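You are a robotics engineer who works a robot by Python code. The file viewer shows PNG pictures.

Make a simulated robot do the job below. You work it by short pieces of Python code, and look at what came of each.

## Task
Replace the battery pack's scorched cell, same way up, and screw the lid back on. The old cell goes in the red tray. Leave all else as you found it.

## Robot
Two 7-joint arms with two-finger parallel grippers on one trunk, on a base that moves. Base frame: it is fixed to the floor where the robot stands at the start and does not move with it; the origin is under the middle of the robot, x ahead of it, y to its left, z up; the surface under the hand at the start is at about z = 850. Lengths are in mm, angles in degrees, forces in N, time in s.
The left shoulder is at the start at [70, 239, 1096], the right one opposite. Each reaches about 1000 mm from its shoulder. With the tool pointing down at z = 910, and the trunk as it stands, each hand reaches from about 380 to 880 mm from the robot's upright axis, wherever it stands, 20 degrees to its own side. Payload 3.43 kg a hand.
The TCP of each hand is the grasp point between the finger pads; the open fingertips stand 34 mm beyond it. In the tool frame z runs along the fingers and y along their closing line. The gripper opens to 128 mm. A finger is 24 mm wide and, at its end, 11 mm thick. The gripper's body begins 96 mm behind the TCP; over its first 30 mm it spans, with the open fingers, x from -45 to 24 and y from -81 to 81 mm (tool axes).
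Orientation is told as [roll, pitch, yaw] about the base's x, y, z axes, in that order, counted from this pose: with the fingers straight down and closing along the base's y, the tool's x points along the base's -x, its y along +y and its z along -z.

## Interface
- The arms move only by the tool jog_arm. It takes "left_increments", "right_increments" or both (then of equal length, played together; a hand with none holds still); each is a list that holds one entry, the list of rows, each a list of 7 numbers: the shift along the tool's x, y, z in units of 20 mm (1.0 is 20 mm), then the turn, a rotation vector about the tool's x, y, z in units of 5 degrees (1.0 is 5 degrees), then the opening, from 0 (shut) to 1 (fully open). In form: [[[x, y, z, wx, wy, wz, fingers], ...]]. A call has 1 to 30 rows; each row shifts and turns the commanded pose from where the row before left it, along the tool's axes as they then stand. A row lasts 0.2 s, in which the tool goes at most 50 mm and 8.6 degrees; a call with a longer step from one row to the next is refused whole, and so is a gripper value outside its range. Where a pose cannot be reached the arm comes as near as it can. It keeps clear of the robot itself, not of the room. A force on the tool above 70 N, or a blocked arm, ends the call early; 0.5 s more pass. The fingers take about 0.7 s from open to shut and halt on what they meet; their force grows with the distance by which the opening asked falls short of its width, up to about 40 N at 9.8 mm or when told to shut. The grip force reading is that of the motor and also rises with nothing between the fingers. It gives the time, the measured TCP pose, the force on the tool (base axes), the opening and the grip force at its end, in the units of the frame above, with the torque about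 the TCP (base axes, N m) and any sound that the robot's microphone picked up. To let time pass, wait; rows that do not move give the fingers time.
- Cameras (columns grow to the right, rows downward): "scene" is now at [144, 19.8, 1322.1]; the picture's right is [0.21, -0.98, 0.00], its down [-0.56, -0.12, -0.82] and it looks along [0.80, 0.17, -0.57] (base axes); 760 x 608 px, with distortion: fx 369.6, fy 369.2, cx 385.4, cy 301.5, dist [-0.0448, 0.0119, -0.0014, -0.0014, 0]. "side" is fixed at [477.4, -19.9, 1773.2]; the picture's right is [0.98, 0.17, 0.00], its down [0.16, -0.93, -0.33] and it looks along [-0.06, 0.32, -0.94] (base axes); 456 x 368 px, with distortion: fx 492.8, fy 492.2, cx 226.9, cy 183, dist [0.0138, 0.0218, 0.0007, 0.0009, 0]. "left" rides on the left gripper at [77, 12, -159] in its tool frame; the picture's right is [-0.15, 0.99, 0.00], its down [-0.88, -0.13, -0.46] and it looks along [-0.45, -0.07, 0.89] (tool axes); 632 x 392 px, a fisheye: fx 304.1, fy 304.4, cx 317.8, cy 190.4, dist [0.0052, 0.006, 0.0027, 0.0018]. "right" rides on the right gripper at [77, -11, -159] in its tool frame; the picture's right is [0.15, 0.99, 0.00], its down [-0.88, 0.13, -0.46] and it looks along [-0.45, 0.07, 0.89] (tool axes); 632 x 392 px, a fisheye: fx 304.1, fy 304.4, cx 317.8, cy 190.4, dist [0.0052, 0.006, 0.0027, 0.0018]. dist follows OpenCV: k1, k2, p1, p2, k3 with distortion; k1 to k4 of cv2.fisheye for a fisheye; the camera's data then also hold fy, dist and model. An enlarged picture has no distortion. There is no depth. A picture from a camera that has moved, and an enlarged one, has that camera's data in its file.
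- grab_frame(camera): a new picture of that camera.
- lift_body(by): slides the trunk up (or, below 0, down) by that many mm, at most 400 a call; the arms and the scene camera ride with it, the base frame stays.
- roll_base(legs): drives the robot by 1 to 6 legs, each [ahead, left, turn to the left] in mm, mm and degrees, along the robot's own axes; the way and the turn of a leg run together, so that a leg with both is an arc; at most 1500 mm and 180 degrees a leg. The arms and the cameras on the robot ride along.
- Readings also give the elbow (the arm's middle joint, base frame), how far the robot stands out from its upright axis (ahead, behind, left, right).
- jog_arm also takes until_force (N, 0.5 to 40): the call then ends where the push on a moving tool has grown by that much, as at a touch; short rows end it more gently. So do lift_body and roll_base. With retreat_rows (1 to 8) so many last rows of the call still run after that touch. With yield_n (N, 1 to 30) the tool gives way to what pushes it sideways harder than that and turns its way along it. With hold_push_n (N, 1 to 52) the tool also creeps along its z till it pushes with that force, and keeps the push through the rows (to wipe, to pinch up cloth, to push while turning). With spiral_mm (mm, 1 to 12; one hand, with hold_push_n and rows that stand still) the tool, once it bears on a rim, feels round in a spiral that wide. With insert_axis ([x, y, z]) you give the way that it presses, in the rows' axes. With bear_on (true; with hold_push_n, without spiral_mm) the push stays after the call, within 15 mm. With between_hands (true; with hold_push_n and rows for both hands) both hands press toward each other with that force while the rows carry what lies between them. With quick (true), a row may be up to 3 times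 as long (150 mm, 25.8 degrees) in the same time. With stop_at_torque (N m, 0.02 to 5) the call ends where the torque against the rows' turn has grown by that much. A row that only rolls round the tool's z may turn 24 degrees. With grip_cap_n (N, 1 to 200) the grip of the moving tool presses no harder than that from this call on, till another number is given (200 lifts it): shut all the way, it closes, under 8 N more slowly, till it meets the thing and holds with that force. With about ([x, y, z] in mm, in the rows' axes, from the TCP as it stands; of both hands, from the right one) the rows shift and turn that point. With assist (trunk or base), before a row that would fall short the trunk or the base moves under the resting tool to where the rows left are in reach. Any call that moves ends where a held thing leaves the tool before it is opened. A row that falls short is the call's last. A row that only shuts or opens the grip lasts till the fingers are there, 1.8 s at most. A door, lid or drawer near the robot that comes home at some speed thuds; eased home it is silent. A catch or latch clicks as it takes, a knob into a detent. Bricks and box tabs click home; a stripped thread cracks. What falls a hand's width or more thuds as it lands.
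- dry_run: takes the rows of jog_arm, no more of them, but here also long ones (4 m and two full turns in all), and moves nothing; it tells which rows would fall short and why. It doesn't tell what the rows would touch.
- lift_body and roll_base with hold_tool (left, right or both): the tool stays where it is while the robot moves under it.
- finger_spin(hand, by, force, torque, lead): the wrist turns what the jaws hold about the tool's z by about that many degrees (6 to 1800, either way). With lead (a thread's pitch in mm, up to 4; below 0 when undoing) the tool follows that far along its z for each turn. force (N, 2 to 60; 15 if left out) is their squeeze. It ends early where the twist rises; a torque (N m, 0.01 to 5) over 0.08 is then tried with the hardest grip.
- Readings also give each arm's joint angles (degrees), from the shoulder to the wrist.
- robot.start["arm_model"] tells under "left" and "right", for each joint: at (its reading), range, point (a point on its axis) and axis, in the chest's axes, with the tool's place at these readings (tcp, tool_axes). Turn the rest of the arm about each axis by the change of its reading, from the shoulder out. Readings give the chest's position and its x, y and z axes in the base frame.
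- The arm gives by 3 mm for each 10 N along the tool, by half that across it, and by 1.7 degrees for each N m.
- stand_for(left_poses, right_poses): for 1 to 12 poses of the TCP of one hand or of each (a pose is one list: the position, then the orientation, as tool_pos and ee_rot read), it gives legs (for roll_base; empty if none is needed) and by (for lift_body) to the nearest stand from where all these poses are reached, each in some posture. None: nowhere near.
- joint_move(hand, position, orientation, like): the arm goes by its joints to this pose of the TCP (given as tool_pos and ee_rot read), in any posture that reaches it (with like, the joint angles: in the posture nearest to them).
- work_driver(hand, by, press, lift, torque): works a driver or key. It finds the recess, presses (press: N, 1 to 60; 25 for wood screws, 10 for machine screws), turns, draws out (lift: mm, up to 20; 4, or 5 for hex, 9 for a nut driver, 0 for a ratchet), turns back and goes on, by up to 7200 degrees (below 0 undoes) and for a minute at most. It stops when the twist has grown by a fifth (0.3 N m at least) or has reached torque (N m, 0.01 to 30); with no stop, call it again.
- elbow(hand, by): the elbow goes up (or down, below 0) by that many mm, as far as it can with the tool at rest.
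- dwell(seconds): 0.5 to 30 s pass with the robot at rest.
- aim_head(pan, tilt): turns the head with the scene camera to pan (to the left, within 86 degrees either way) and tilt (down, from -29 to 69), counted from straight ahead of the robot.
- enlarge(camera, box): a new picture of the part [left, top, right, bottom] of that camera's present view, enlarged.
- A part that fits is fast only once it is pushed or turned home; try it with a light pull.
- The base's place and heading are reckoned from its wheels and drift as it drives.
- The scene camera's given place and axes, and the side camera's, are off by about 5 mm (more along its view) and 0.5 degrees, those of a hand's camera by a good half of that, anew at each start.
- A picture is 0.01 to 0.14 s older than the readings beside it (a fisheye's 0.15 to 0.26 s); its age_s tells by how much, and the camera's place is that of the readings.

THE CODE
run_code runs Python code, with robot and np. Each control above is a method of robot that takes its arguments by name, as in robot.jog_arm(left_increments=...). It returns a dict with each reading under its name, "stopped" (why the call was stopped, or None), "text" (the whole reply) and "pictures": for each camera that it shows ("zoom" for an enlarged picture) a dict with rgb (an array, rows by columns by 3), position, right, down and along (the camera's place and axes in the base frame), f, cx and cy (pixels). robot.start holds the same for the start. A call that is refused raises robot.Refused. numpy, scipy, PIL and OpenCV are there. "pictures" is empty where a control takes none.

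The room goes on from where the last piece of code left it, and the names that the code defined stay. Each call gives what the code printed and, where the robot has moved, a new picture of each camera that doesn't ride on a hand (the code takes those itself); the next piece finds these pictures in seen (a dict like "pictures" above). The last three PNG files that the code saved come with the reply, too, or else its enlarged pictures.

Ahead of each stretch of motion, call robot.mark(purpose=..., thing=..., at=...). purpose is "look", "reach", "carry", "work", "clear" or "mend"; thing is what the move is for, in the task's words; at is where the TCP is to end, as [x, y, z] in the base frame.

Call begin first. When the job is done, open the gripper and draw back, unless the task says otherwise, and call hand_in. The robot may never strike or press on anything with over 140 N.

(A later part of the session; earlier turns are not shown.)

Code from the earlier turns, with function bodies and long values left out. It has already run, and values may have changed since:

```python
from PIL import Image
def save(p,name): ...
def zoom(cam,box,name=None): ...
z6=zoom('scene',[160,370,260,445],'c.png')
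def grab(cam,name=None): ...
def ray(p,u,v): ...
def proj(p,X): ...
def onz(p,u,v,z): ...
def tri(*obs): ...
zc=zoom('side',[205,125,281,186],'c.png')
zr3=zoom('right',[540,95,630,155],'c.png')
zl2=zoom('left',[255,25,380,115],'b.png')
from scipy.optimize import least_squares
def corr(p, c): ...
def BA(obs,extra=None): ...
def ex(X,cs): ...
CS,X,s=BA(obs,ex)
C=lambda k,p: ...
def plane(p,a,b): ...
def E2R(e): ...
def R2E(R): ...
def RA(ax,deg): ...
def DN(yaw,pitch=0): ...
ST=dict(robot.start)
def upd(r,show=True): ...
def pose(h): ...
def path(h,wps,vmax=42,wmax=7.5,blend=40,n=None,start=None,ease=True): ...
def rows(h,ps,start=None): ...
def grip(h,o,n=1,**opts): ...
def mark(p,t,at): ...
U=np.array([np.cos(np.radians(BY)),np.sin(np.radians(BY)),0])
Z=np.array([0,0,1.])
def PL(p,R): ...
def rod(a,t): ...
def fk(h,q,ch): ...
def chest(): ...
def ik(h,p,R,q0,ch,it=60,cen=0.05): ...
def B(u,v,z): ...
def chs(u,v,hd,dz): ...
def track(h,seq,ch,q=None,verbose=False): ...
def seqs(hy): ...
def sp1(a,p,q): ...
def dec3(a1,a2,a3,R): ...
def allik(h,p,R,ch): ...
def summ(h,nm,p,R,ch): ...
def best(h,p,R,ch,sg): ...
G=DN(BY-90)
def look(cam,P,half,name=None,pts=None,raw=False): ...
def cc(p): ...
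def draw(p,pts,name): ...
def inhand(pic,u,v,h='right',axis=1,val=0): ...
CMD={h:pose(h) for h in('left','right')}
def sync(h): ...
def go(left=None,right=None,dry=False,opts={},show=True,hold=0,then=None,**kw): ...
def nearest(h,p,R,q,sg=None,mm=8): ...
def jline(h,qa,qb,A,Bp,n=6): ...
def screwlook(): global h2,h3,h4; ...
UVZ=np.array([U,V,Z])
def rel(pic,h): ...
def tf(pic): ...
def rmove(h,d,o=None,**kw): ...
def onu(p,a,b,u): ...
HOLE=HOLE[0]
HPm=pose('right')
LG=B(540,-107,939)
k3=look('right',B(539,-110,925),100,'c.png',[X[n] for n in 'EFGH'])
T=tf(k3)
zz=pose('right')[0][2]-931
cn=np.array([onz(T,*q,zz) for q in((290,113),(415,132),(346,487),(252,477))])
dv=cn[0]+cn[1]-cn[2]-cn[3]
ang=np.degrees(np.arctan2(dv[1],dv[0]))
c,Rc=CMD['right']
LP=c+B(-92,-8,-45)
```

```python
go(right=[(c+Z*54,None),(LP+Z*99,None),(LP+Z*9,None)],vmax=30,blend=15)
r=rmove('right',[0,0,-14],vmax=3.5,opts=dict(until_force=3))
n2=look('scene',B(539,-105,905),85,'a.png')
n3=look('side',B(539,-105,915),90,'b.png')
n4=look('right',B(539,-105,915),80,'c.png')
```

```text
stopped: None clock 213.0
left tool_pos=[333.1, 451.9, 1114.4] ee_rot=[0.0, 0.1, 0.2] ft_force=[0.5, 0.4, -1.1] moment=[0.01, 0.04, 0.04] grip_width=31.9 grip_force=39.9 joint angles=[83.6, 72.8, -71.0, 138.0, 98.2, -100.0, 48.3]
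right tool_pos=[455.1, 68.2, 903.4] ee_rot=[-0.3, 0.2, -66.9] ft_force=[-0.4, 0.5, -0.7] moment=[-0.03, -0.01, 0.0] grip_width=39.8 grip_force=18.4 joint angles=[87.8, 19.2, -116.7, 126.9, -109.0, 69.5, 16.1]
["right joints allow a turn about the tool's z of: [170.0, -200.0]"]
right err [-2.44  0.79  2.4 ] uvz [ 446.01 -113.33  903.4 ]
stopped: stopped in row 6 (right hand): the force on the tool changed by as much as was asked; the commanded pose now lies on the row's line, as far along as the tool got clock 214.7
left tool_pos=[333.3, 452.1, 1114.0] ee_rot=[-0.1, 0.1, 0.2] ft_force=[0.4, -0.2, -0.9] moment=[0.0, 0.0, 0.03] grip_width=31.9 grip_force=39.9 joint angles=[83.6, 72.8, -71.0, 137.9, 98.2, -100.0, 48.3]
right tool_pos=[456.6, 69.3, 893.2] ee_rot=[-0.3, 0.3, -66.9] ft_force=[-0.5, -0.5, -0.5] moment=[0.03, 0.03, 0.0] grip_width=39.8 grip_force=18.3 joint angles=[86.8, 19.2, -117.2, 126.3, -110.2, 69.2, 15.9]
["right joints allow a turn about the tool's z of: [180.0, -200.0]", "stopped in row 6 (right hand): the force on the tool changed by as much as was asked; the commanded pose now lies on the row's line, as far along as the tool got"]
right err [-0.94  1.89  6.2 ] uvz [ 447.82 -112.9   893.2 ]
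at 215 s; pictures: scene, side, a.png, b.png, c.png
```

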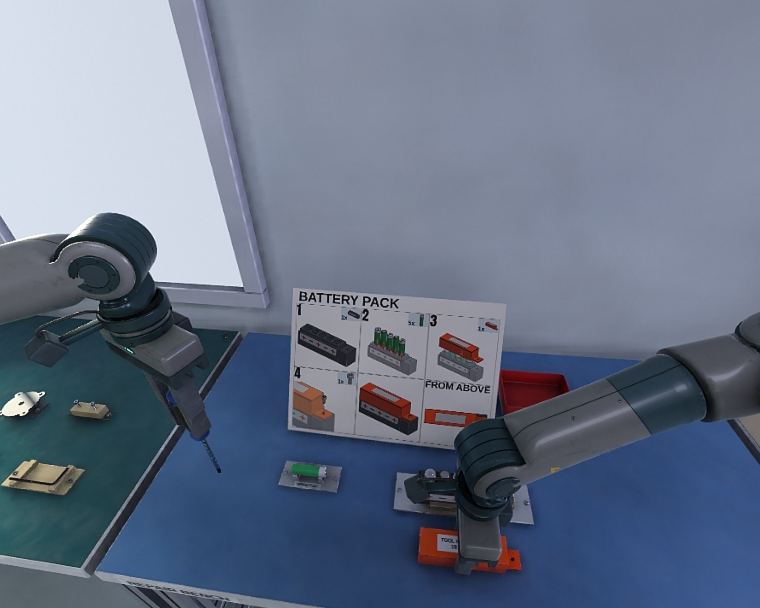

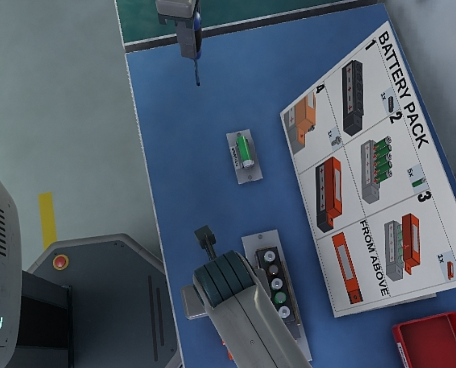

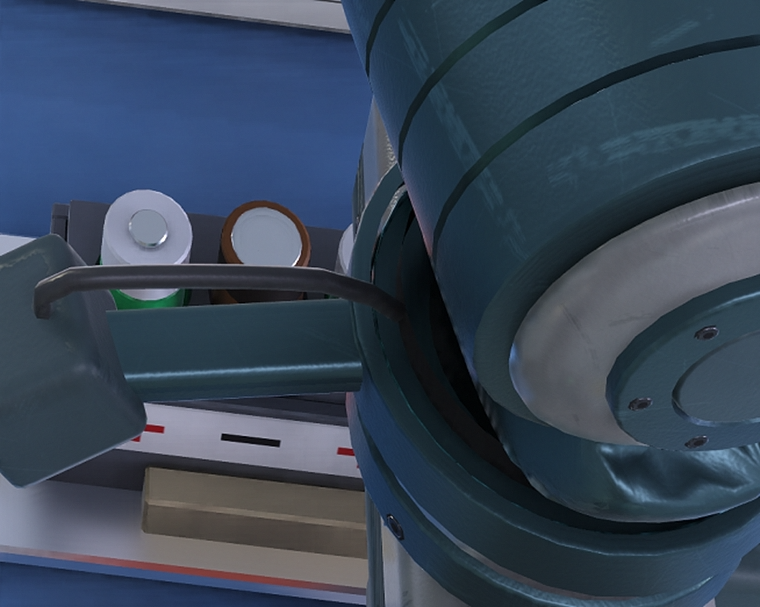

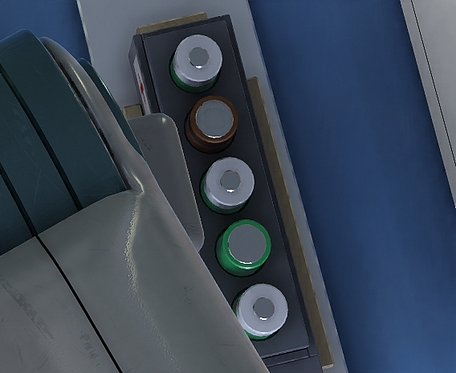

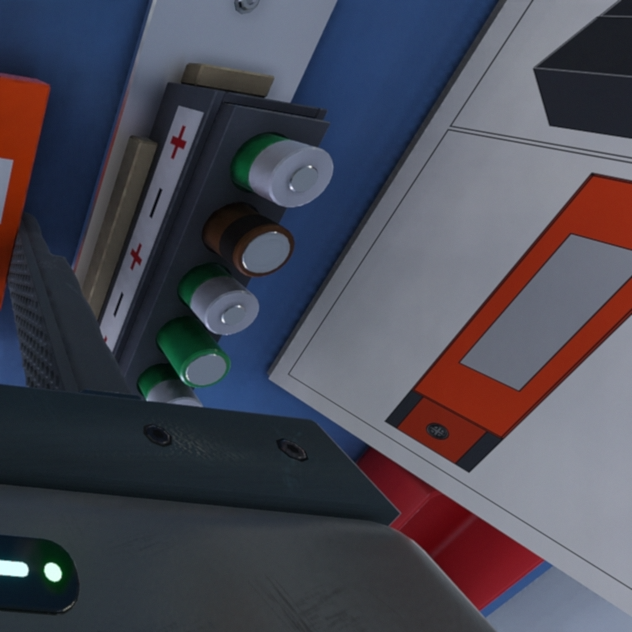

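```python
LPm=pose('right'); LPc=CMD['right']
c2_=tri((cc(n2),268,238),(cc(n3),215,118),(cc(n4),266,251)); print(UVZ@c2_[0],c2_[1])
c1_=tri((cc(n2),148,228),(cc(n3),199,56),(cc(n4),304,179)); print(UVZ@c1_[0],c1_[1])
print(UVZ@tri((cc(n3),231,180),(cc(n4),233,314))[0],UVZ@tri((cc(n3),248,243),(cc(n4),206,370))[0])
print('socket',onu(cc(n4),230,228,540),'far corner of raised rim',UVZ@tri((cc(n2),71,202),(cc(n4),329,122))[0])
# spare
pm=tri((C('l',zl2),419,287),(C('d',zc),216,88),(C('s',z6),203,279),(C('r',zr3),361,341)); print('minus',UVZ@pm[0],pm[1],'plus',UVZ@X['plus'])
o1=look('scene',B(549,167,870),55,'a.png',[pm[0],X['plus']])
o2=look('left',B(549,167,870),55,'b.png',[pm[0],X['plus']])
o3=look('right',c2_[0],30,'c.png')
```

```text
[538.79 -80.29 927.91] [1.66 0.36 1.37]
[538.31 -56.18 928.67] [2.21 0.75 1.56]
[ 539.36 -104.07  928.47] [ 539.6  -128.1   928.79]
socket [540.   -80.41 907.75] far corner of raised rim [540.7  -40.4  926.75]
minus [548.71 197.44 872.87] [1.16 1.98 0.69 1.57] plus [549.26 134.65 870.98]
at 215 s; pictures: a.png, b.png, c.png
```

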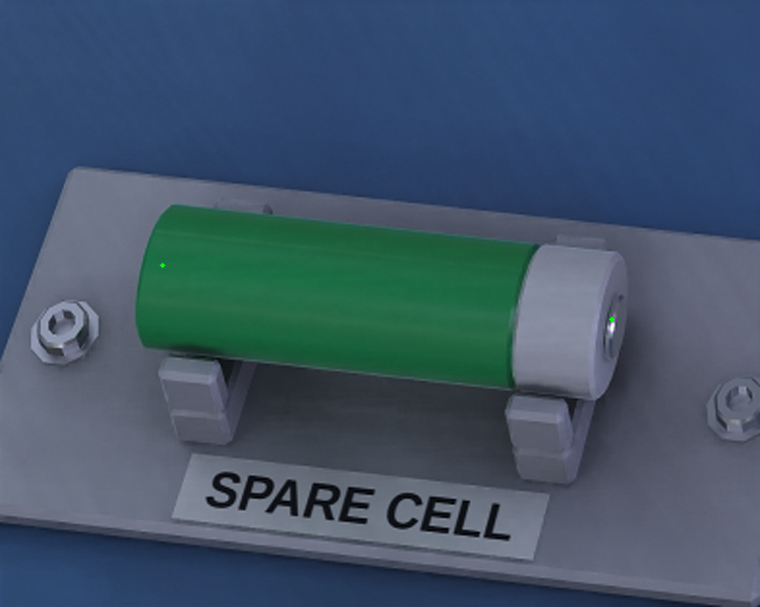

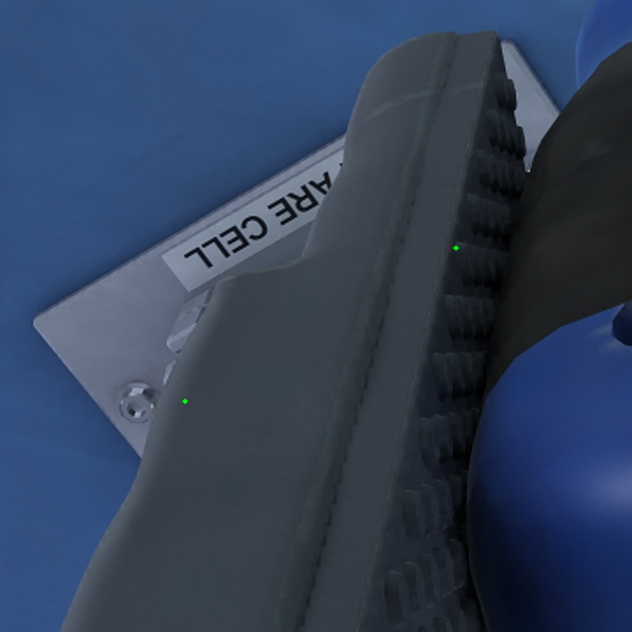

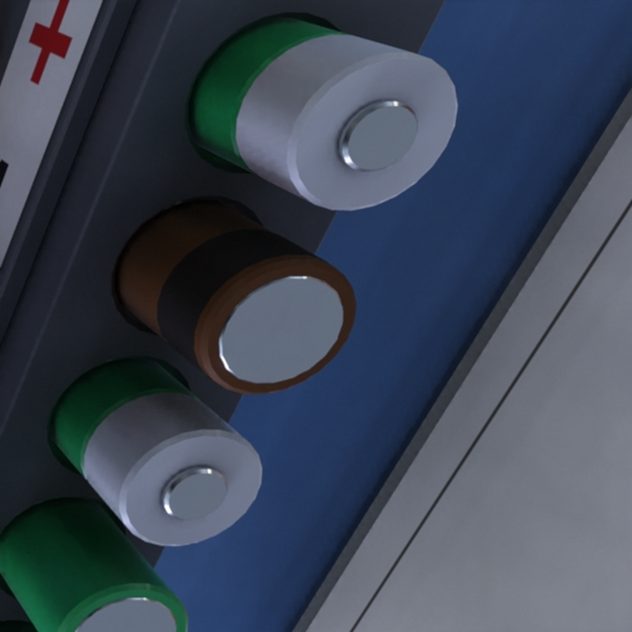

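```python
PSI=np.arange(20,131,10)
print(ST['chest position'],UVZ@np.array(ST['chest position']))
def spP(th,Gx=G):
    R=RA(U,-th)@Gx; return B(549,192,872)-R[:,2]*34,R
def pkP(th,Gx=G):
    R=RA(U,90-th)@Gx; return B(539,-80,925)-R[:,2]*34,R
for c in [(56,-28,17.4,200),(56,-28,17.4,350),(56,-28,35,200),(56,-28,50,200),(56,-28,50,340),(56,80,17.4,200),(56,80,17.4,340),(56,150,17.4,200),(56,220,17.4,200),(56,300,17.4,200),(56,150,30,200)]:
    ch=chs(*c); print(c,[best('right',*spP(th),ch,1) for th in(0,10,20,30,40,45)],[best('right',*pkP(th),ch,1) for th in(0,20,30,45)],[best('right',*pkP(th),ch,-1) for th in(0,20,30,45)])
o4=look('scene',B(549,190,865),24,'a.png')
o5=look('side',B(549,188,865),24,'b.png')
o6=look('right',B(549,170,865),45,'c.png')
```

```text
[63.8, -0.5, 1297.3] [  58.63  -25.16 1297.3 ]
(56, -28, 17.4, 200) [4, -99, -99, -99, -99, -99] [50, 38, 33, 28] [38, 38, 33, 28]
(56, -28, 17.4, 350) [1, -99, -99, -99, -99, -99] [49, 59, 52, 43] [34, 51, 52, 43]
(56, -28, 35, 200) [25, 18, 11, 3, -99, -99] [40, 27, 22, 16] [40, 27, 22, 16]
(56, -28, 50, 200) [40, 32, 27, 21, 12, 9] [35, 21, 16, 9] [35, 21, 16, 9]
(56, -28, 50, 340) [39, 33, 26, 18, 8, -99] [47, 41, 34, 24] [36, 41, 34, 24]
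(56, 80, 17.4, 200) [19, 12, 6, -99, -99, -99] [54, 43, 37, 30] [36, 43, 37, 30]
(56, 80, 17.4, 340) [18, 11, 3, -99, -99, -99] [42, 61, 54, 44] [29, 45, 54, 44]
(56, 150, 17.4, 200) [27, 21, 15, 7, 1, -8] [46, 48, 42, 34] [28, 39, 42, 34]
(56, 220, 17.4, 200) [35, 29, 23, 14, 8, 6] [36, 51, 49, 40] [23, 36, 39, 40]
(56, 300, 17.4, 200) [32, 31, 29, 22, 15, 13] [22, 41, 45, 49] [14, 28, 35, 43]
(56, 150, 30, 200) [34, 32, 25, 19, 13, 8] [47, 42, 35, 27] [30, 41, 35, 27]
Traceback (most recent call last):
  File "code50", line 12, in <module>
    o6=look('right',B(549,170,865),45,'c.png')
  File "code15", line 8, in look
    p=zoom(cam,[int(round(b)) for b in box]); p['k']=CK[cam]
  File "code1", line 7, in zoom
    r=robot.enlarge(camera=cam,box=box)
Refused: -126 is not a number from 0 to 392
at 215 s; pictures: a.png, b.png
```

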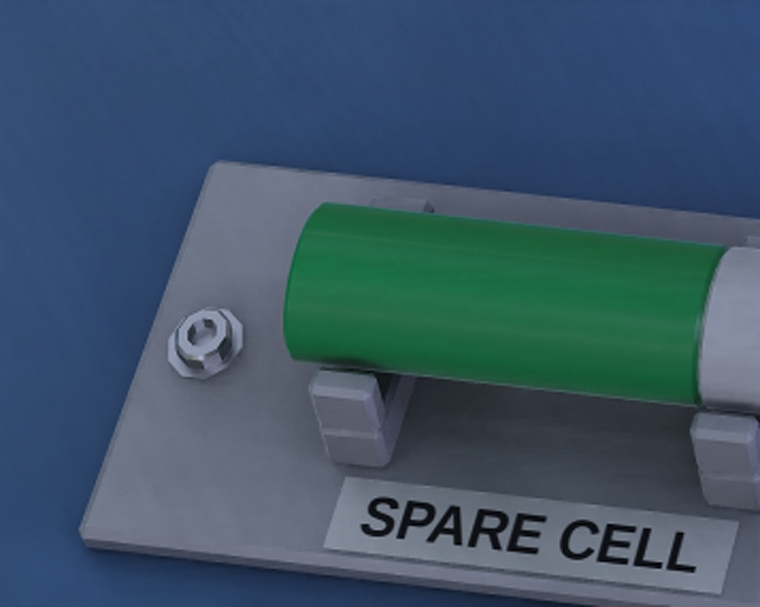

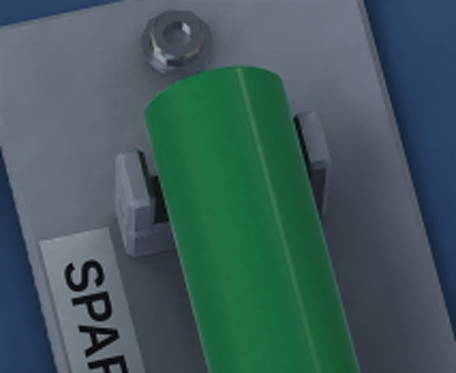

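```python
l2=C('l',zl2); s6=C('s',z6); dc=C('d',zc); r3=C('r',zr3)
for nm,ob in {'post L left':((s6,207,322),(dc,185,102),(l2,377,247),(r3,352,317)),'post L right':((s6,247,317),(dc,190,122),(l2,353,261),(r3,330,321)),'post R left':((s6,456,286),(l2,217,351),(r3,239,339)),'post R right':((s6,495,281),(l2,193,366),(r3,212,345))}.items():
    t=tri(*ob); print(nm,UVZ@t[0],t[1])
# cell axis from silhouette edges
ed=[(s6,(200,237),(452,201)),(s6,(262,316),(450,291)),(l2,(400,255),(226,370)),(l2,(436,322),(264,431)),(dc,(191,85),(225,222)),(dc,(243,78),(277,212)),(r3,(250,346),(350,324)),(r3,(255,384),(350,360))]
pls=[plane(*e) for e in ed]
def f(x): return [abs((B(x[0],170,x[1])-o)@n)-x[2] for o,n in pls]
s_=least_squares(f,[549,871,9]); print(s_.x,s_.fun)
print('minus end',UVZ@onz(l2,401,255,s_.x[1]),UVZ@onz(l2,437,320,s_.x[1]),'plus end',UVZ@onz(l2,190,391,s_.x[1]),UVZ@onz(l2,227,455,s_.x[1]))
im=Image.fromarray(zr3['rgb']).crop((160,290,400,420)).resize((960,520),Image.LANCZOS); im.save('a.png')
im=Image.fromarray(z6['rgb']).crop((160,180,560,400)).resize((1000,550),Image.LANCZOS); im.save('b.png')
```

```text
post L left [536.73 193.69 871.65] [0.46 0.72 0.93 0.23]
post L right [536.94 186.66 870.22] [1.03 0.56 1.58 0.79]
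post R left [536.11 146.39 870.58] [1.55 1.05 1.1 ]
post R right [537.03 138.7  868.  ] [2.38 1.87 1.95]
[549.44 871.04   8.9 ] [-0.29  0.42  0.04 -0.1   0.01 -0.34 -0.44  0.71]
minus end [540.54 198.33 871.04] [558.13 198.82 871.04] plus end [540.   136.16 871.04] [558.25 135.74 871.04]
at 215 s; pictures: a.png, b.png
```

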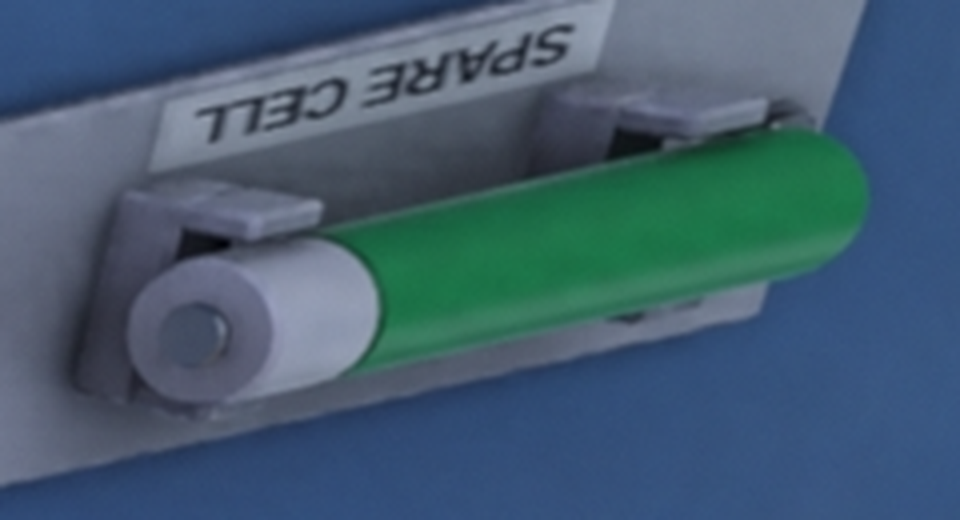

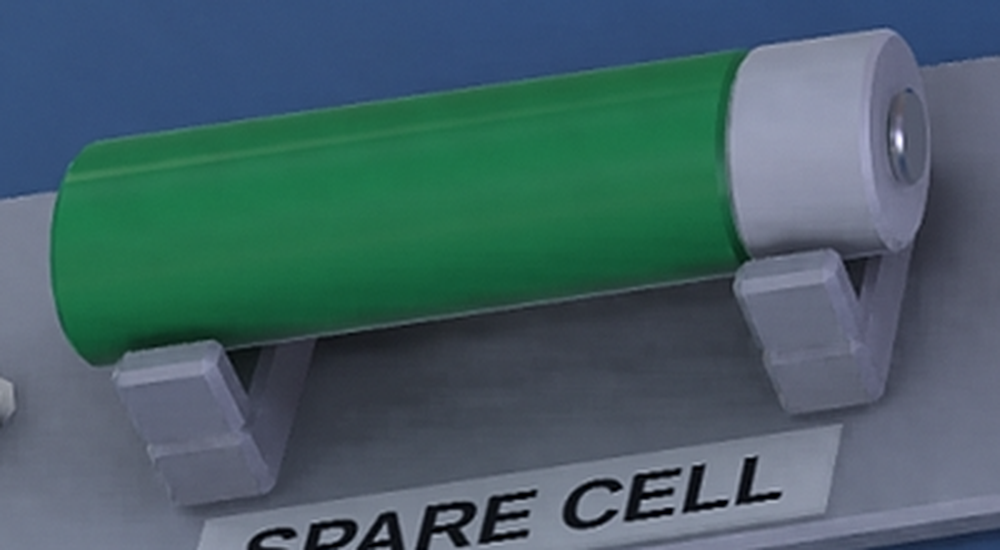

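```python
CG=B(540,-80.2,944)
mark('clear','lid',CMD['right'][0]+Z*50)
grip('right',0.41)
lidpic=look('right',B(448,-113,880),100)
mark('reach','scorched cell',CG)
c=CMD['right'][0]
go(right=[(c+Z*45,None,0.41),(c+B(25,8,85),G,0.35),(CG+Z*34,G,0.26)],vmax=32,blend=20)
p1=look('right',B(539,-80,920),50,'a.png',[c2_[0]])
p2=look('scene',B(539,-95,905),80,'b.png',[c2_[0]])
```

```text
stopped: None clock 215.2
left tool_pos=[333.1, 452.1, 1114.2] ee_rot=[0.0, 0.1, 0.2] ft_force=[0.9, 0.0, -0.7] moment=[0.0, 0.01, -0.02] grip_width=31.9 grip_force=40.2 joint angles=[83.6, 72.8, -71.0, 138.0, 98.2, -100.0, 48.3]
right tool_pos=[456.4, 69.0, 894.7] ee_rot=[-0.3, 0.2, -66.9] ft_force=[-0.8, 0.0, -0.3] moment=[-0.02, 0.01, -0.02] grip_width=52.5 grip_force=0.0 joint angles=[86.8, 19.1, -117.1, 126.1, -110.0, 69.2, 15.8]
["right joints allow a turn about the tool's z of: [180.0, -200.0]"]
stopped: None clock 217.1
left tool_pos=[333.0, 452.0, 1114.2] ee_rot=[0.0, 0.1, 0.2] ft_force=[-0.1, -0.1, -0.6] moment=[0.02, 0.01, -0.01] grip_width=31.9 grip_force=40.5 joint angles=[83.7, 72.8, -71.0, 138.0, 98.4, -100.1, 48.4]
right tool_pos=[529.0, 133.5, 975.3] ee_rot=[-0.1, 0.0, -67.4] ft_force=[0.3, 0.4, -0.3] moment=[-0.02, 0.02, 0.04] grip_width=34.5 grip_force=0.0 joint angles=[94.7, 16.5, -109.2, 113.4, -93.2, 71.8, 1.6]
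["right joints allow a turn about the tool's z of: [170.0, -170.0]"]
right err [ 0.07 -1.64 -2.7 ] uvz [539.43 -81.74 975.3 ]
at 217 s; pictures: scene, side, a.png, b.png
```

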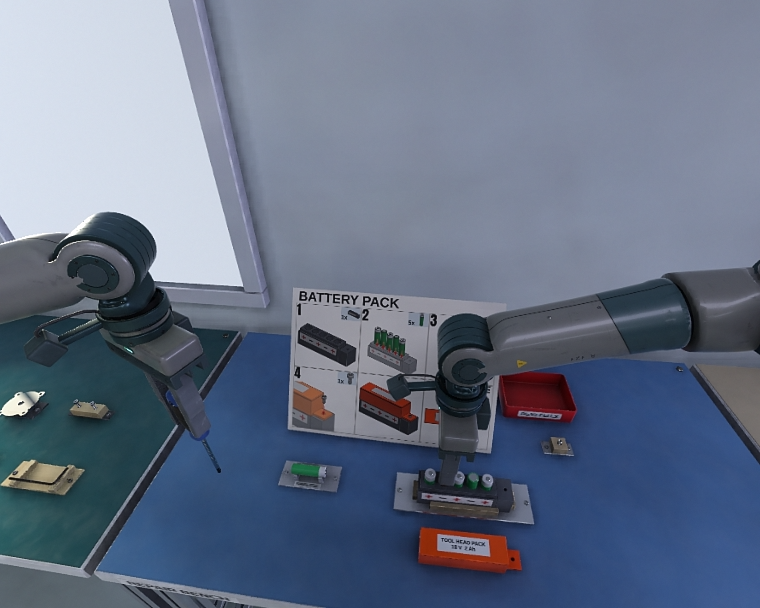

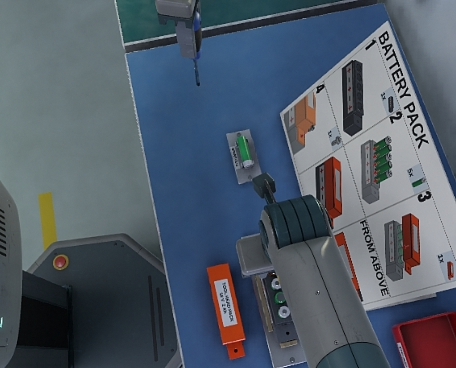

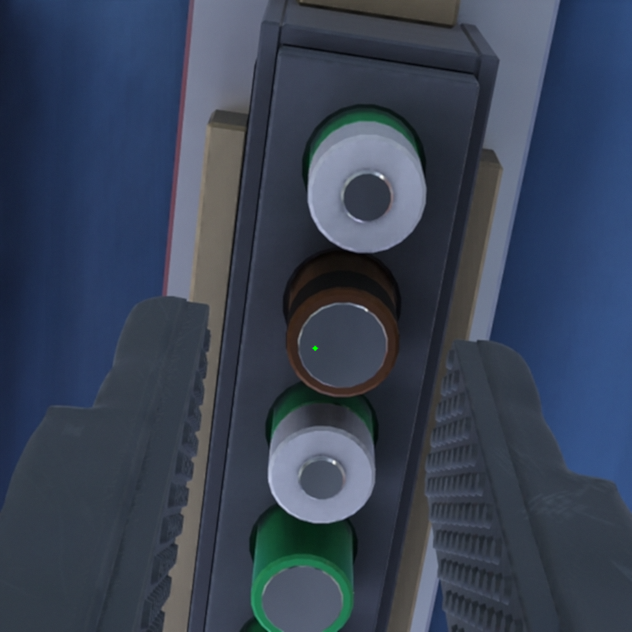

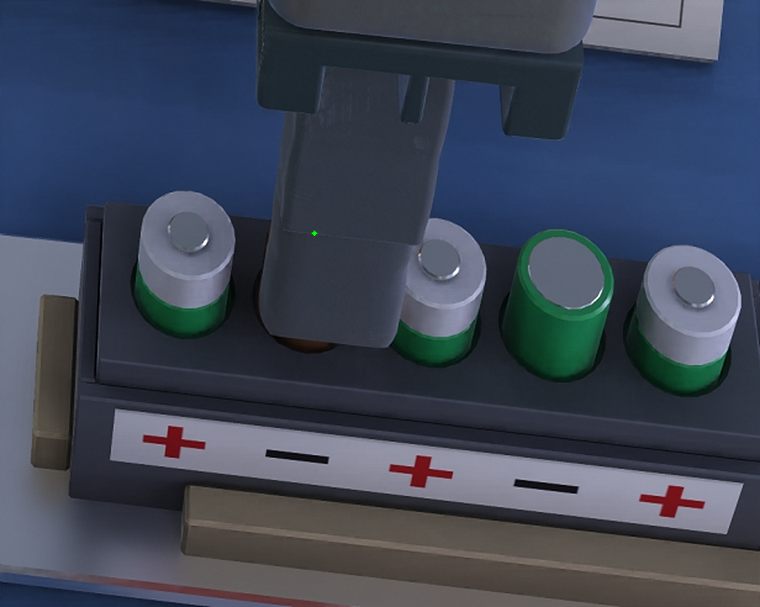

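```python
T=tf(p1)
for z in(46,48,50): print(z,onz(T,367,196,z),onz(T,343,344,z),onz(T,322,478,z))
e=onz(T,343,344,48)
rmove('right',B(e[1],e[0]*0.7,-31),0.22,vmax=14,then=0.0,opts=dict(grip_cap_n=20))
CGm=pose('right')
q0_=look('right',B(539,-80,920),50,'c.png')
mark('carry','scorched cell',B(780,-290,935))
r=rmove('right',[0,0,14],vmax=5,opts=dict(until_force=10))
q1_=look('right',B(539,-80,920),50,'a.png')
q2_=look('scene',B(539,-95,905),80,'b.png')
```

```text
46 [27.99  2.71 46.  ] [ 4.39  2.7  46.  ] [-19.16   2.82  46.  ]
48 [27.51  2.84 48.  ] [ 3.69  2.84 48.  ] [-20.09   2.96  48.  ]
50 [27.04  2.98 50.  ] [ 2.99  2.98 50.  ] [-21.03   3.1   50.  ]
stopped: None clock 219.0
left tool_pos=[332.9, 451.9, 1114.3] ee_rot=[0.0, 0.1, 0.2] ft_force=[-0.3, -0.1, 0.2] moment=[-0.02, 0.0, 0.0] grip_width=31.9 grip_force=39.6 joint angles=[83.7, 72.8, -70.9, 138.0, 98.4, -100.1, 48.3]
right tool_pos=[530.8, 136.5, 948.3] ee_rot=[0.2, -0.3, -67.5] ft_force=[-1.7, -2.3, 0.2] moment=[-0.08, 0.05, 0.01] grip_width=17.2 grip_force=16.8 joint angles=[92.5, 15.4, -111.3, 111.8, -95.9, 70.2, 1.9]
["right joints allow a turn about the tool's z of: [170.0, -170.0]"]
right err [ 0.25 -2.12  1.3 ] uvz [542.25 -79.67 948.3 ]
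stopped: None clock 220.2
left tool_pos=[333.1, 451.9, 1114.3] ee_rot=[0.0, 0.1, 0.2] ft_force=[-0.5, -0.1, -1.5] moment=[0.01, 0.01, -0.01] grip_width=31.9 grip_force=40.3 joint angles=[83.7, 72.8, -70.9, 138.0, 98.4, -100.1, 48.3]
right tool_pos=[529.9, 138.3, 960.0] ee_rot=[-0.2, 0.0, -67.4] ft_force=[-0.6, -1.4, -0.7] moment=[-0.12, 0.08, 0.03] grip_width=17.0 grip_force=19.7 joint angles=[93.5, 15.8, -110.2, 112.2, -94.4, 70.8, 1.5]
["right joints allow a turn about the tool's z of: [170.0, -170.0]"]
right err [-0.65 -0.32 -1.  ] uvz [542.12 -77.66 960.  ]
at 220 s; pictures: scene, side, c.png, a.png, b.png
```

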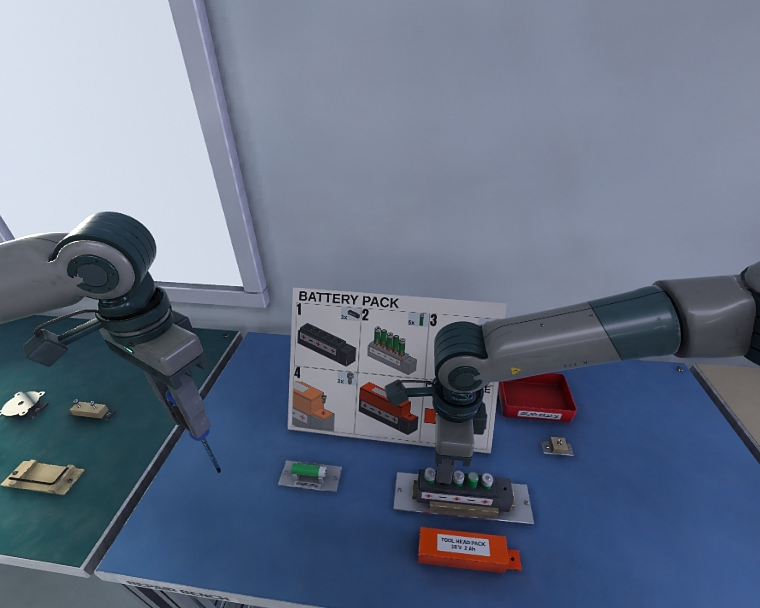

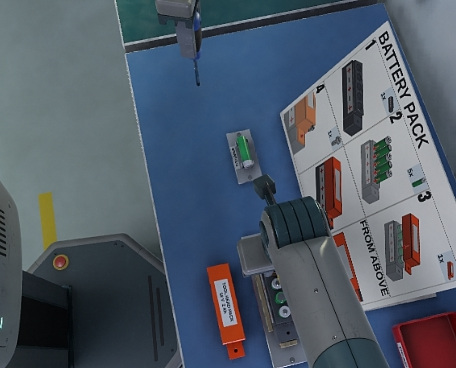

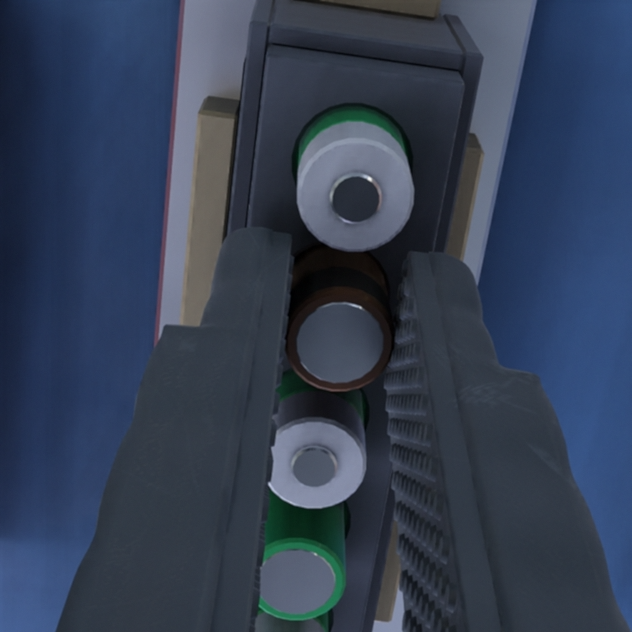

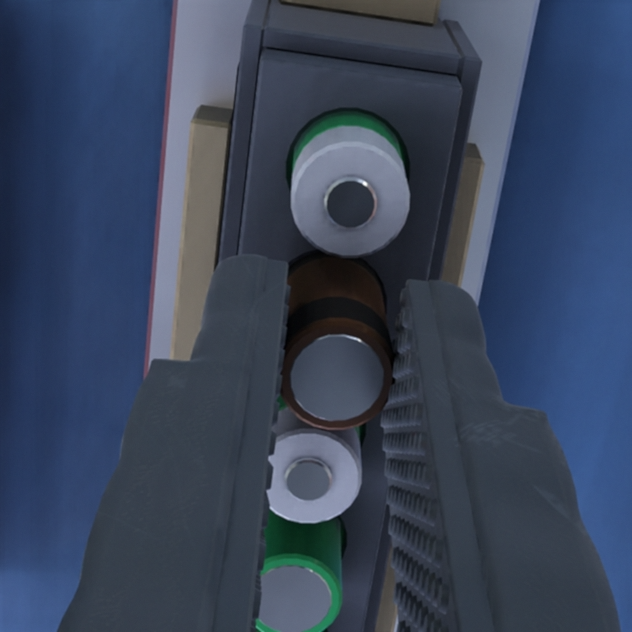

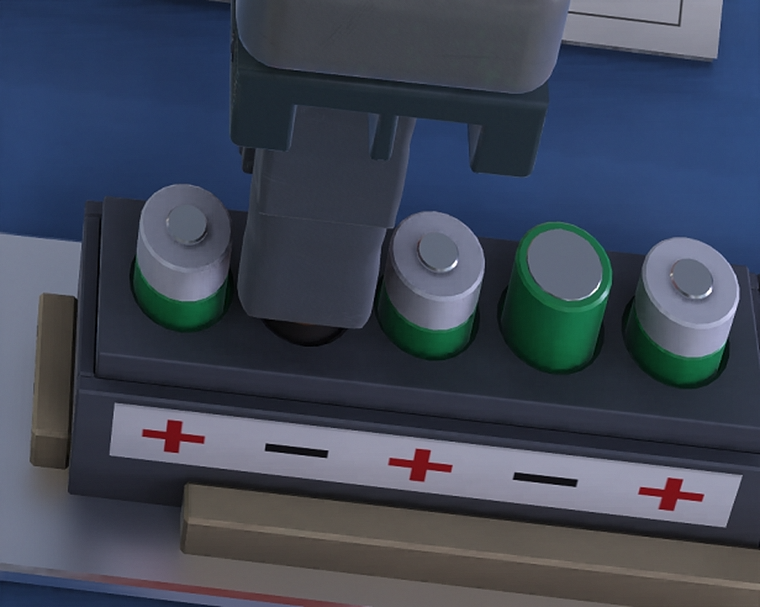

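```python
c=CMD['right'][0]
RT=RA(U,55)@G
TP=B(783,-266,852+7.5+12)-RT[:,2]*86
W=[(c+B(-1,-1,10),G),(c+B(-1,-1,75),G),(B(640,-245,1030),RA(U,15)@G),(TP+B(-8,0,60),RA(U,48)@G),(TP,RT)]
r=go(right=W,dry=True,vmax=36,blend=20)
for p_,R_,o_ in path('right',W,start=CMD['right'],vmax=36,blend=20): print(np.round(UVZ@(p_+R_[:,2]*86)),end=' ')
if 'every row' in r['text']:
    mark('carry','scorched cell',TP-Z*12)
    go(right=W,vmax=36,blend=20)
    r=rmove('right',[0,0,-18],vmax=4,opts=dict(until_force=2))
    t1=look('right',B(783,-290,865),90,'a.png')
    t2=look('scene',B(783,-300,885),110,'b.png')
    t3=look('side',B(539,-90,915),50,'c.png')
```

```text
16 rows: every row is in reach
[542. -79. 890.] [542. -79. 924.] [547. -86. 948.] [ 563. -109.  949.] [ 580. -134.  948.] [ 597. -160.  948.] [ 614. -185.  947.] [ 631. -210.  947.] [ 653. -227.  943.] [ 680. -236.  937.] [ 707. -245.  932.] [ 733. -256.  928.] [ 760. -266.  925.] [ 777. -271.  910.] [ 781. -267.  882.] [ 783. -266.  872.] stopped: None clock 224.2
left tool_pos=[332.4, 451.1, 1116.0] ee_rot=[0.0, 0.1, 0.2] ft_force=[-0.1, 0.8, 0.1] moment=[-0.03, 0.0, -0.01] grip_width=31.9 grip_force=40.1 joint angles=[83.6, 73.0, -71.0, 138.1, 98.3, -100.0, 48.2]
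right tool_pos=[852.1, -9.6, 923.7] ee_rot=[0.5, 54.7, -67.0] ft_force=[0.3, -0.6, -1.3] moment=[-0.02, 0.0, -0.01] grip_width=17.1 grip_force=19.3 joint angles=[69.4, 26.2, -80.0, 26.1, -44.1, 84.9, -107.0]
["right joints allow a turn about the tool's z of: [280.0, -60.0]"]
right err [-0.09 -2.57  2.87] uvz [ 781.92 -338.78  923.7 ]
stopped: stopped in row 5 (right hand): the force on the tool changed by as much as was asked; the commanded pose now lies on the row's line, as far along as the tool got clock 225.8
left tool_pos=[332.8, 451.6, 1115.6] ee_rot=[0.0, 0.1, 0.2] ft_force=[0.0, 0.6, -0.8] moment=[-0.04, 0.03, 0.0] grip_width=31.9 grip_force=39.8 joint angles=[83.7, 73.0, -70.9, 138.0, 98.4, -100.0, 48.3]
right tool_pos=[855.4, -9.2, 911.9] ee_rot=[0.4, 55.2, -67.1] ft_force=[-0.2, 0.5, -0.2] moment=[0.0, 0.01, 0.01] grip_width=17.1 grip_force=19.3 joint angles=[69.2, 18.7, -72.9, 9.1, -50.7, 91.9, -113.8]
['right hand out of reach, approached as far as the arm can: row 5 (row 5: the arm is stretched; short by 5.0 mm and 0.0 degrees)', "right joints allow a turn about the tool's z of: [280.0, -60.0]", "stopped in row 5 (right hand): the force on the tool changed by as much as was asked; the commanded pose now lies on the row's line, as far along as the tool got"]
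right err [ 3.21 -2.17  9.07] uvz [ 785.12 -339.69  911.9 ]
at 226 s; pictures: scene, side, a.png, b.png, c.png
```

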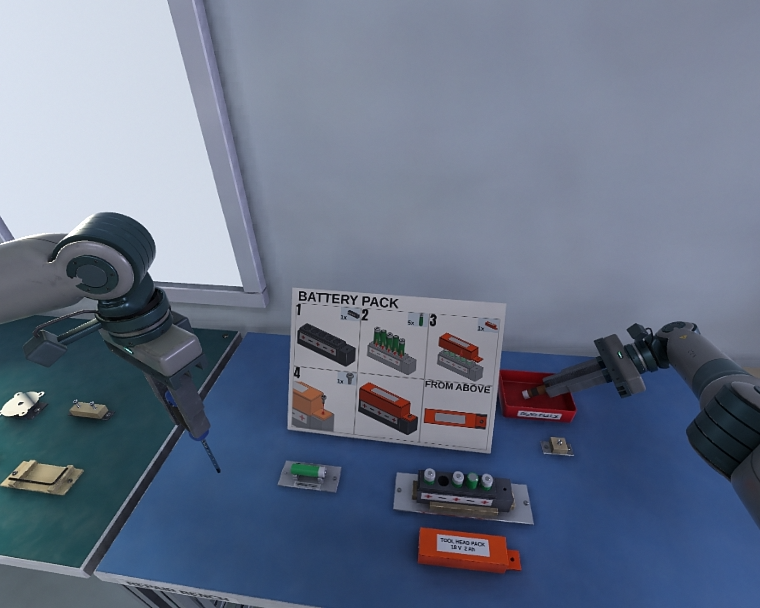

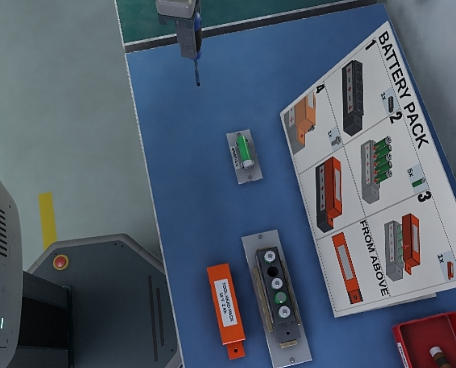

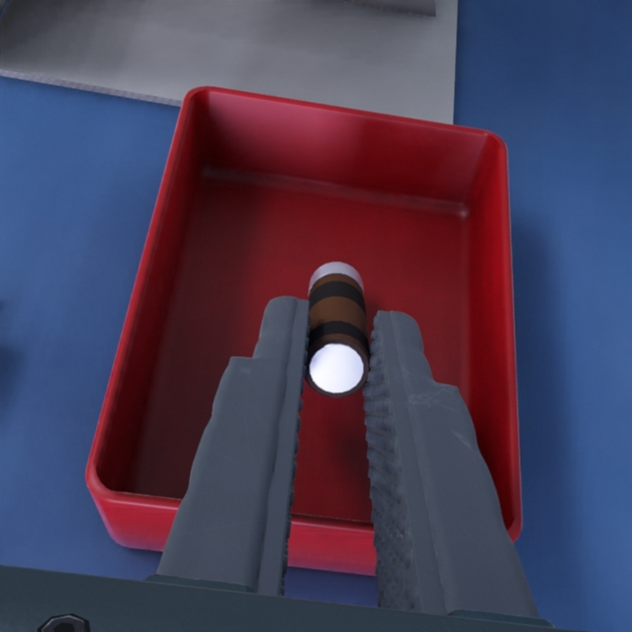

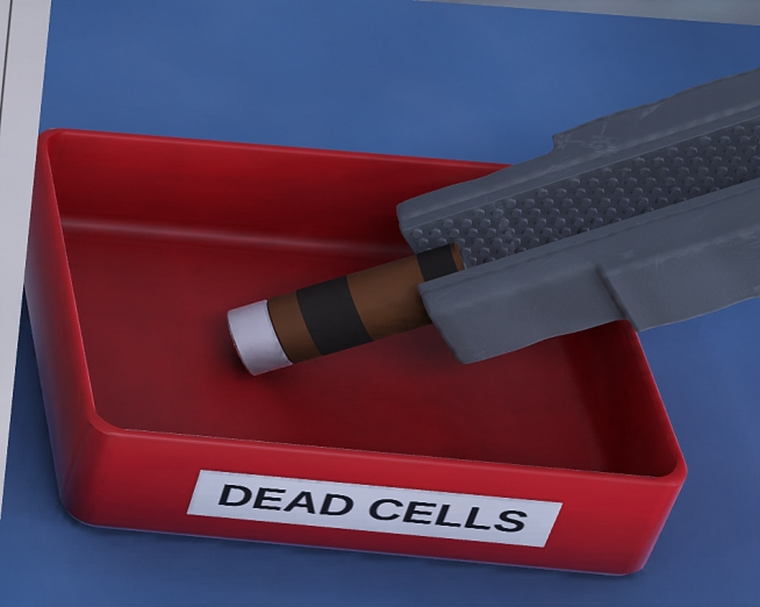

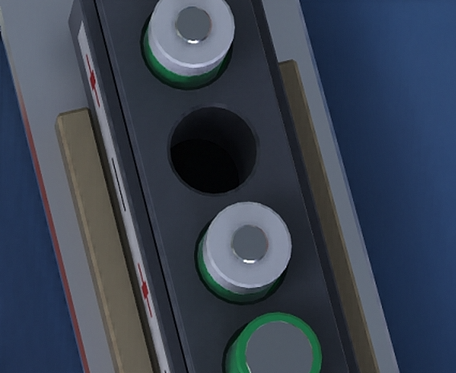

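```python
TH=35
RS=RA(U,-TH)@G
# finger tip centre in cell coordinates: a from the minus end, b above the axis
K1=np.array([15.5+6*np.tan(np.radians(TH)),-6]); a0,b0_=K1+12*np.array([np.cos(np.radians(TH)),np.sin(np.radians(TH))])
SPG=B(549.4,199.3-a0,871+b0_)-RS[:,2]*34; print(a0,b0_,UVZ@SPG)
bc=np.array([*ST['robot x, y, heading'][:2],0]); Rb=RA(Z,-30)
PRE=SPG+B(0,15,82); PRE0=bc+Rb@(PRE-bc); print(UVZ@PRE0)
mark('clear','scorched cell',CMD['right'][0]+B(-25,-20,55))
grip('right',0.27)
sync('right'); c=CMD['right'][0]
W=[(c+B(-25,-20,55),RA(U,47)@G),(PRE0,Rb@RS,0.27)]
r=go(right=W,dry=True)
for p_,R_,o_ in path('right',W,start=CMD['right']): print(np.round(UVZ@(p_+R_[:,2]*34)),np.round(UVZ@(p_+R_@[100,-11,-159])),np.round(UVZ@(p_+R_@[24,81,-96])))
t2=look('scene',B(783,-300,885),110,'b.png')
```

```text
29.53106976072616 0.8829172362125526 [549.4  189.27 899.73]
[599.26 -73.99 981.73]
stopped: None clock 226.6
left tool_pos=[332.5, 451.4, 1115.8] ee_rot=[0.0, 0.1, 0.2] ft_force=[0.6, 0.9, -1.5] moment=[-0.01, -0.03, -0.01] grip_width=31.9 grip_force=40.0 joint angles=[83.7, 73.0, -70.9, 138.0, 98.4, -100.0, 48.3]
right tool_pos=[856.2, -8.6, 911.8] ee_rot=[1.0, 55.2, -66.5] ft_force=[-0.6, -0.3, -0.9] moment=[0.0, -0.03, -0.02] grip_width=34.7 grip_force=0.0 joint angles=[69.4, 18.4, -72.8, 8.2, -50.7, 92.2, -114.5]
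["right joints allow a turn about the tool's z of: [280.0, -60.0]"]
15 rows: every row is in reach
[ 779. -318.  907.] [ 767. -412. 1103.] [ 859. -407. 1005.]
[ 764. -328.  934.] [ 753. -403. 1138.] [ 845. -408. 1039.]
[ 750. -317.  942.] [ 742. -370. 1153.] [ 832. -388. 1054.]
[ 737. -297.  941.] [ 734. -325. 1157.] [ 819. -357. 1057.]
[ 723. -277.  940.] [ 727. -280. 1158.] [ 808. -327. 1060.]
[ 709. -257.  940.] [ 720. -235. 1156.] [ 796. -296. 1062.]
[ 695. -237.  940.] [ 714. -191. 1152.] [ 785. -265. 1064.]
[ 681. -217.  940.] [ 708. -149. 1145.] [ 774. -234. 1064.]
[ 667. -198.  941.] [ 703. -107. 1136.] [ 763. -204. 1063.]
[ 653. -178.  943.] [ 698.  -68. 1125.] [ 752. -174. 1062.]
[ 639. -158.  945.] [ 693.  -30. 1111.] [ 742. -144. 1059.]
[ 624. -138.  947.] [ 688.    6. 1096.] [ 731. -115. 1056.]
[ 609. -118.  950.] [ 683.   40. 1079.] [ 721.  -87. 1053.]
[595. -98. 953.] [ 678.   71. 1061.] [ 710.  -59. 1048.]
[590. -91. 954.] [ 676.   81. 1055.] [ 707.  -50. 1047.]
at 227 s; pictures: scene, side, b.png
```

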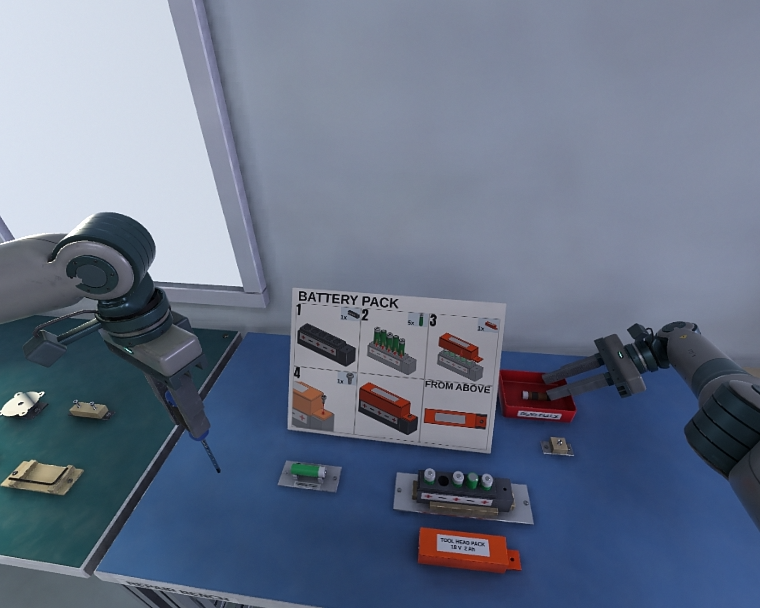

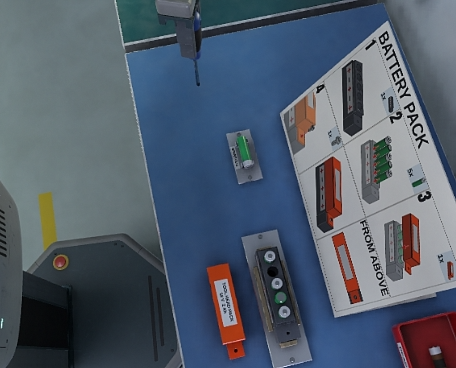

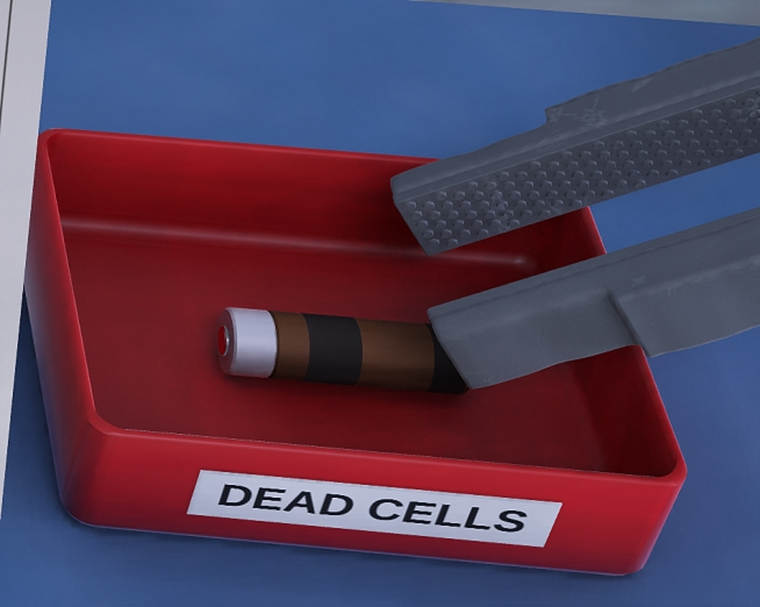

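```python
PRE=SPG+B(-15,8,80); PRE0=bc+Rb@(PRE-bc); print(UVZ@PRE0)
W=[(c+B(-25,-20,55),RA(U,47)@G),(B(630,-250,980),RA(Z,-12)@RA(U,10)@G),(PRE0,Rb@RS,0.27)]
r=go(right=W,dry=True,blend=60)
for p_,R_,o_ in path('right',W,start=CMD['right'],blend=60)[4:]: print(np.round(UVZ@(p_+R_[:,2]*34)),np.round(UVZ@(p_+R_@[100,-11,-159])),np.round(UVZ@(p_+R_@[24,81,-96])))
assert 'every row' in r['text']
mark('reach','spare cell',SPG)
go(right=W,blend=60)
u1=look('right',B(539,-80,910),70,'a.png')
r=upd(robot.roll_base(legs=[[0,0,30]])); sync('left'); sync('right'); print(r['robot x, y, heading'],UVZ@pose('right')[0],UVZ@PRE)
SPp=[X[n] for n in('sfl','snl','sfr','snr')]+[B(549.4,199.3,871)]
u2=look('right',B(549,170,871),65,'b.png',SPp)
u3=look('scene',B(549,170,890),80,'c.png',SPp)
```

```text
[582.77 -72.55 979.73]
15 rows: every row is in reach
[ 693. -286.  944.] [ 686. -286. 1161.] [ 772. -334. 1069.]
[ 669. -270.  944.] [ 665. -244. 1160.] [ 748. -306. 1073.]
[ 648. -253.  945.] [ 649. -202. 1157.] [ 727. -276. 1076.]
[ 631. -234.  946.] [ 640. -159. 1150.] [ 713. -245. 1077.]
[ 620. -212.  946.] [ 639. -116. 1140.] [ 706. -213. 1075.]
[ 611. -190.  946.] [ 643.  -74. 1128.] [ 703. -181. 1070.]
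[ 602. -167.  947.] [ 647.  -34. 1113.] [ 700. -149. 1066.]
[ 594. -144.  948.] [ 652.    4. 1097.] [ 697. -118. 1060.]
[ 585. -121.  949.] [ 655.   39. 1079.] [ 694.  -88. 1054.]
[576. -98. 951.] [ 659.   72. 1060.] [ 691.  -58. 1047.]
[573. -89. 952.] [ 660.   83. 1053.] [ 690.  -48. 1045.]
stopped: None clock 230.5
left tool_pos=[332.6, 451.0, 1115.9] ee_rot=[0.0, 0.1, 0.2] ft_force=[0.2, 0.2, -0.6] moment=[0.0, -0.02, 0.02] grip_width=31.9 grip_force=39.8 joint angles=[83.8, 72.6, -70.9, 138.1, 98.5, -100.2, 48.6]
right tool_pos=[561.1, 162.7, 982.4] ee_rot=[-0.2, -34.9, -97.6] ft_force=[0.2, 0.4, 0.0] moment=[0.0, 0.0, 0.05] grip_width=34.7 grip_force=0.1 joint angles=[91.8, -4.5, -112.5, 77.3, -74.2, 102.1, 14.3]
["right joints allow a turn about the tool's z of: [170.0, -180.0]"]
right err [-4.31  3.95  2.67] uvz [580.33 -67.25 982.4 ]
stopped: None clock 232.7
left tool_pos=[69.3, 527.2, 1116.3] ee_rot=[-0.1, 0.1, 30.1] ft_force=[-0.1, 0.3, -1.1] moment=[0.0, 0.02, -0.01] grip_width=31.9 grip_force=39.8 joint angles=[83.8, 72.7, -70.9, 138.1, 98.4, -100.2, 48.5]
right tool_pos=[412.2, 389.6, 982.4] ee_rot=[0.0, -34.9, -67.6] ft_force=[0.3, -1.1, -1.1] moment=[0.04, 0.01, 0.02] grip_width=34.7 grip_force=0.0 joint angles=[91.8, -4.5, -112.4, 77.3, -74.2, 102.1, 14.4]
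[62.4, -5.7, 47.3] [530.9  199.61 982.4 ] [534.4  197.27 979.73]
at 233 s; pictures: scene, side, a.png, b.png, c.png
```

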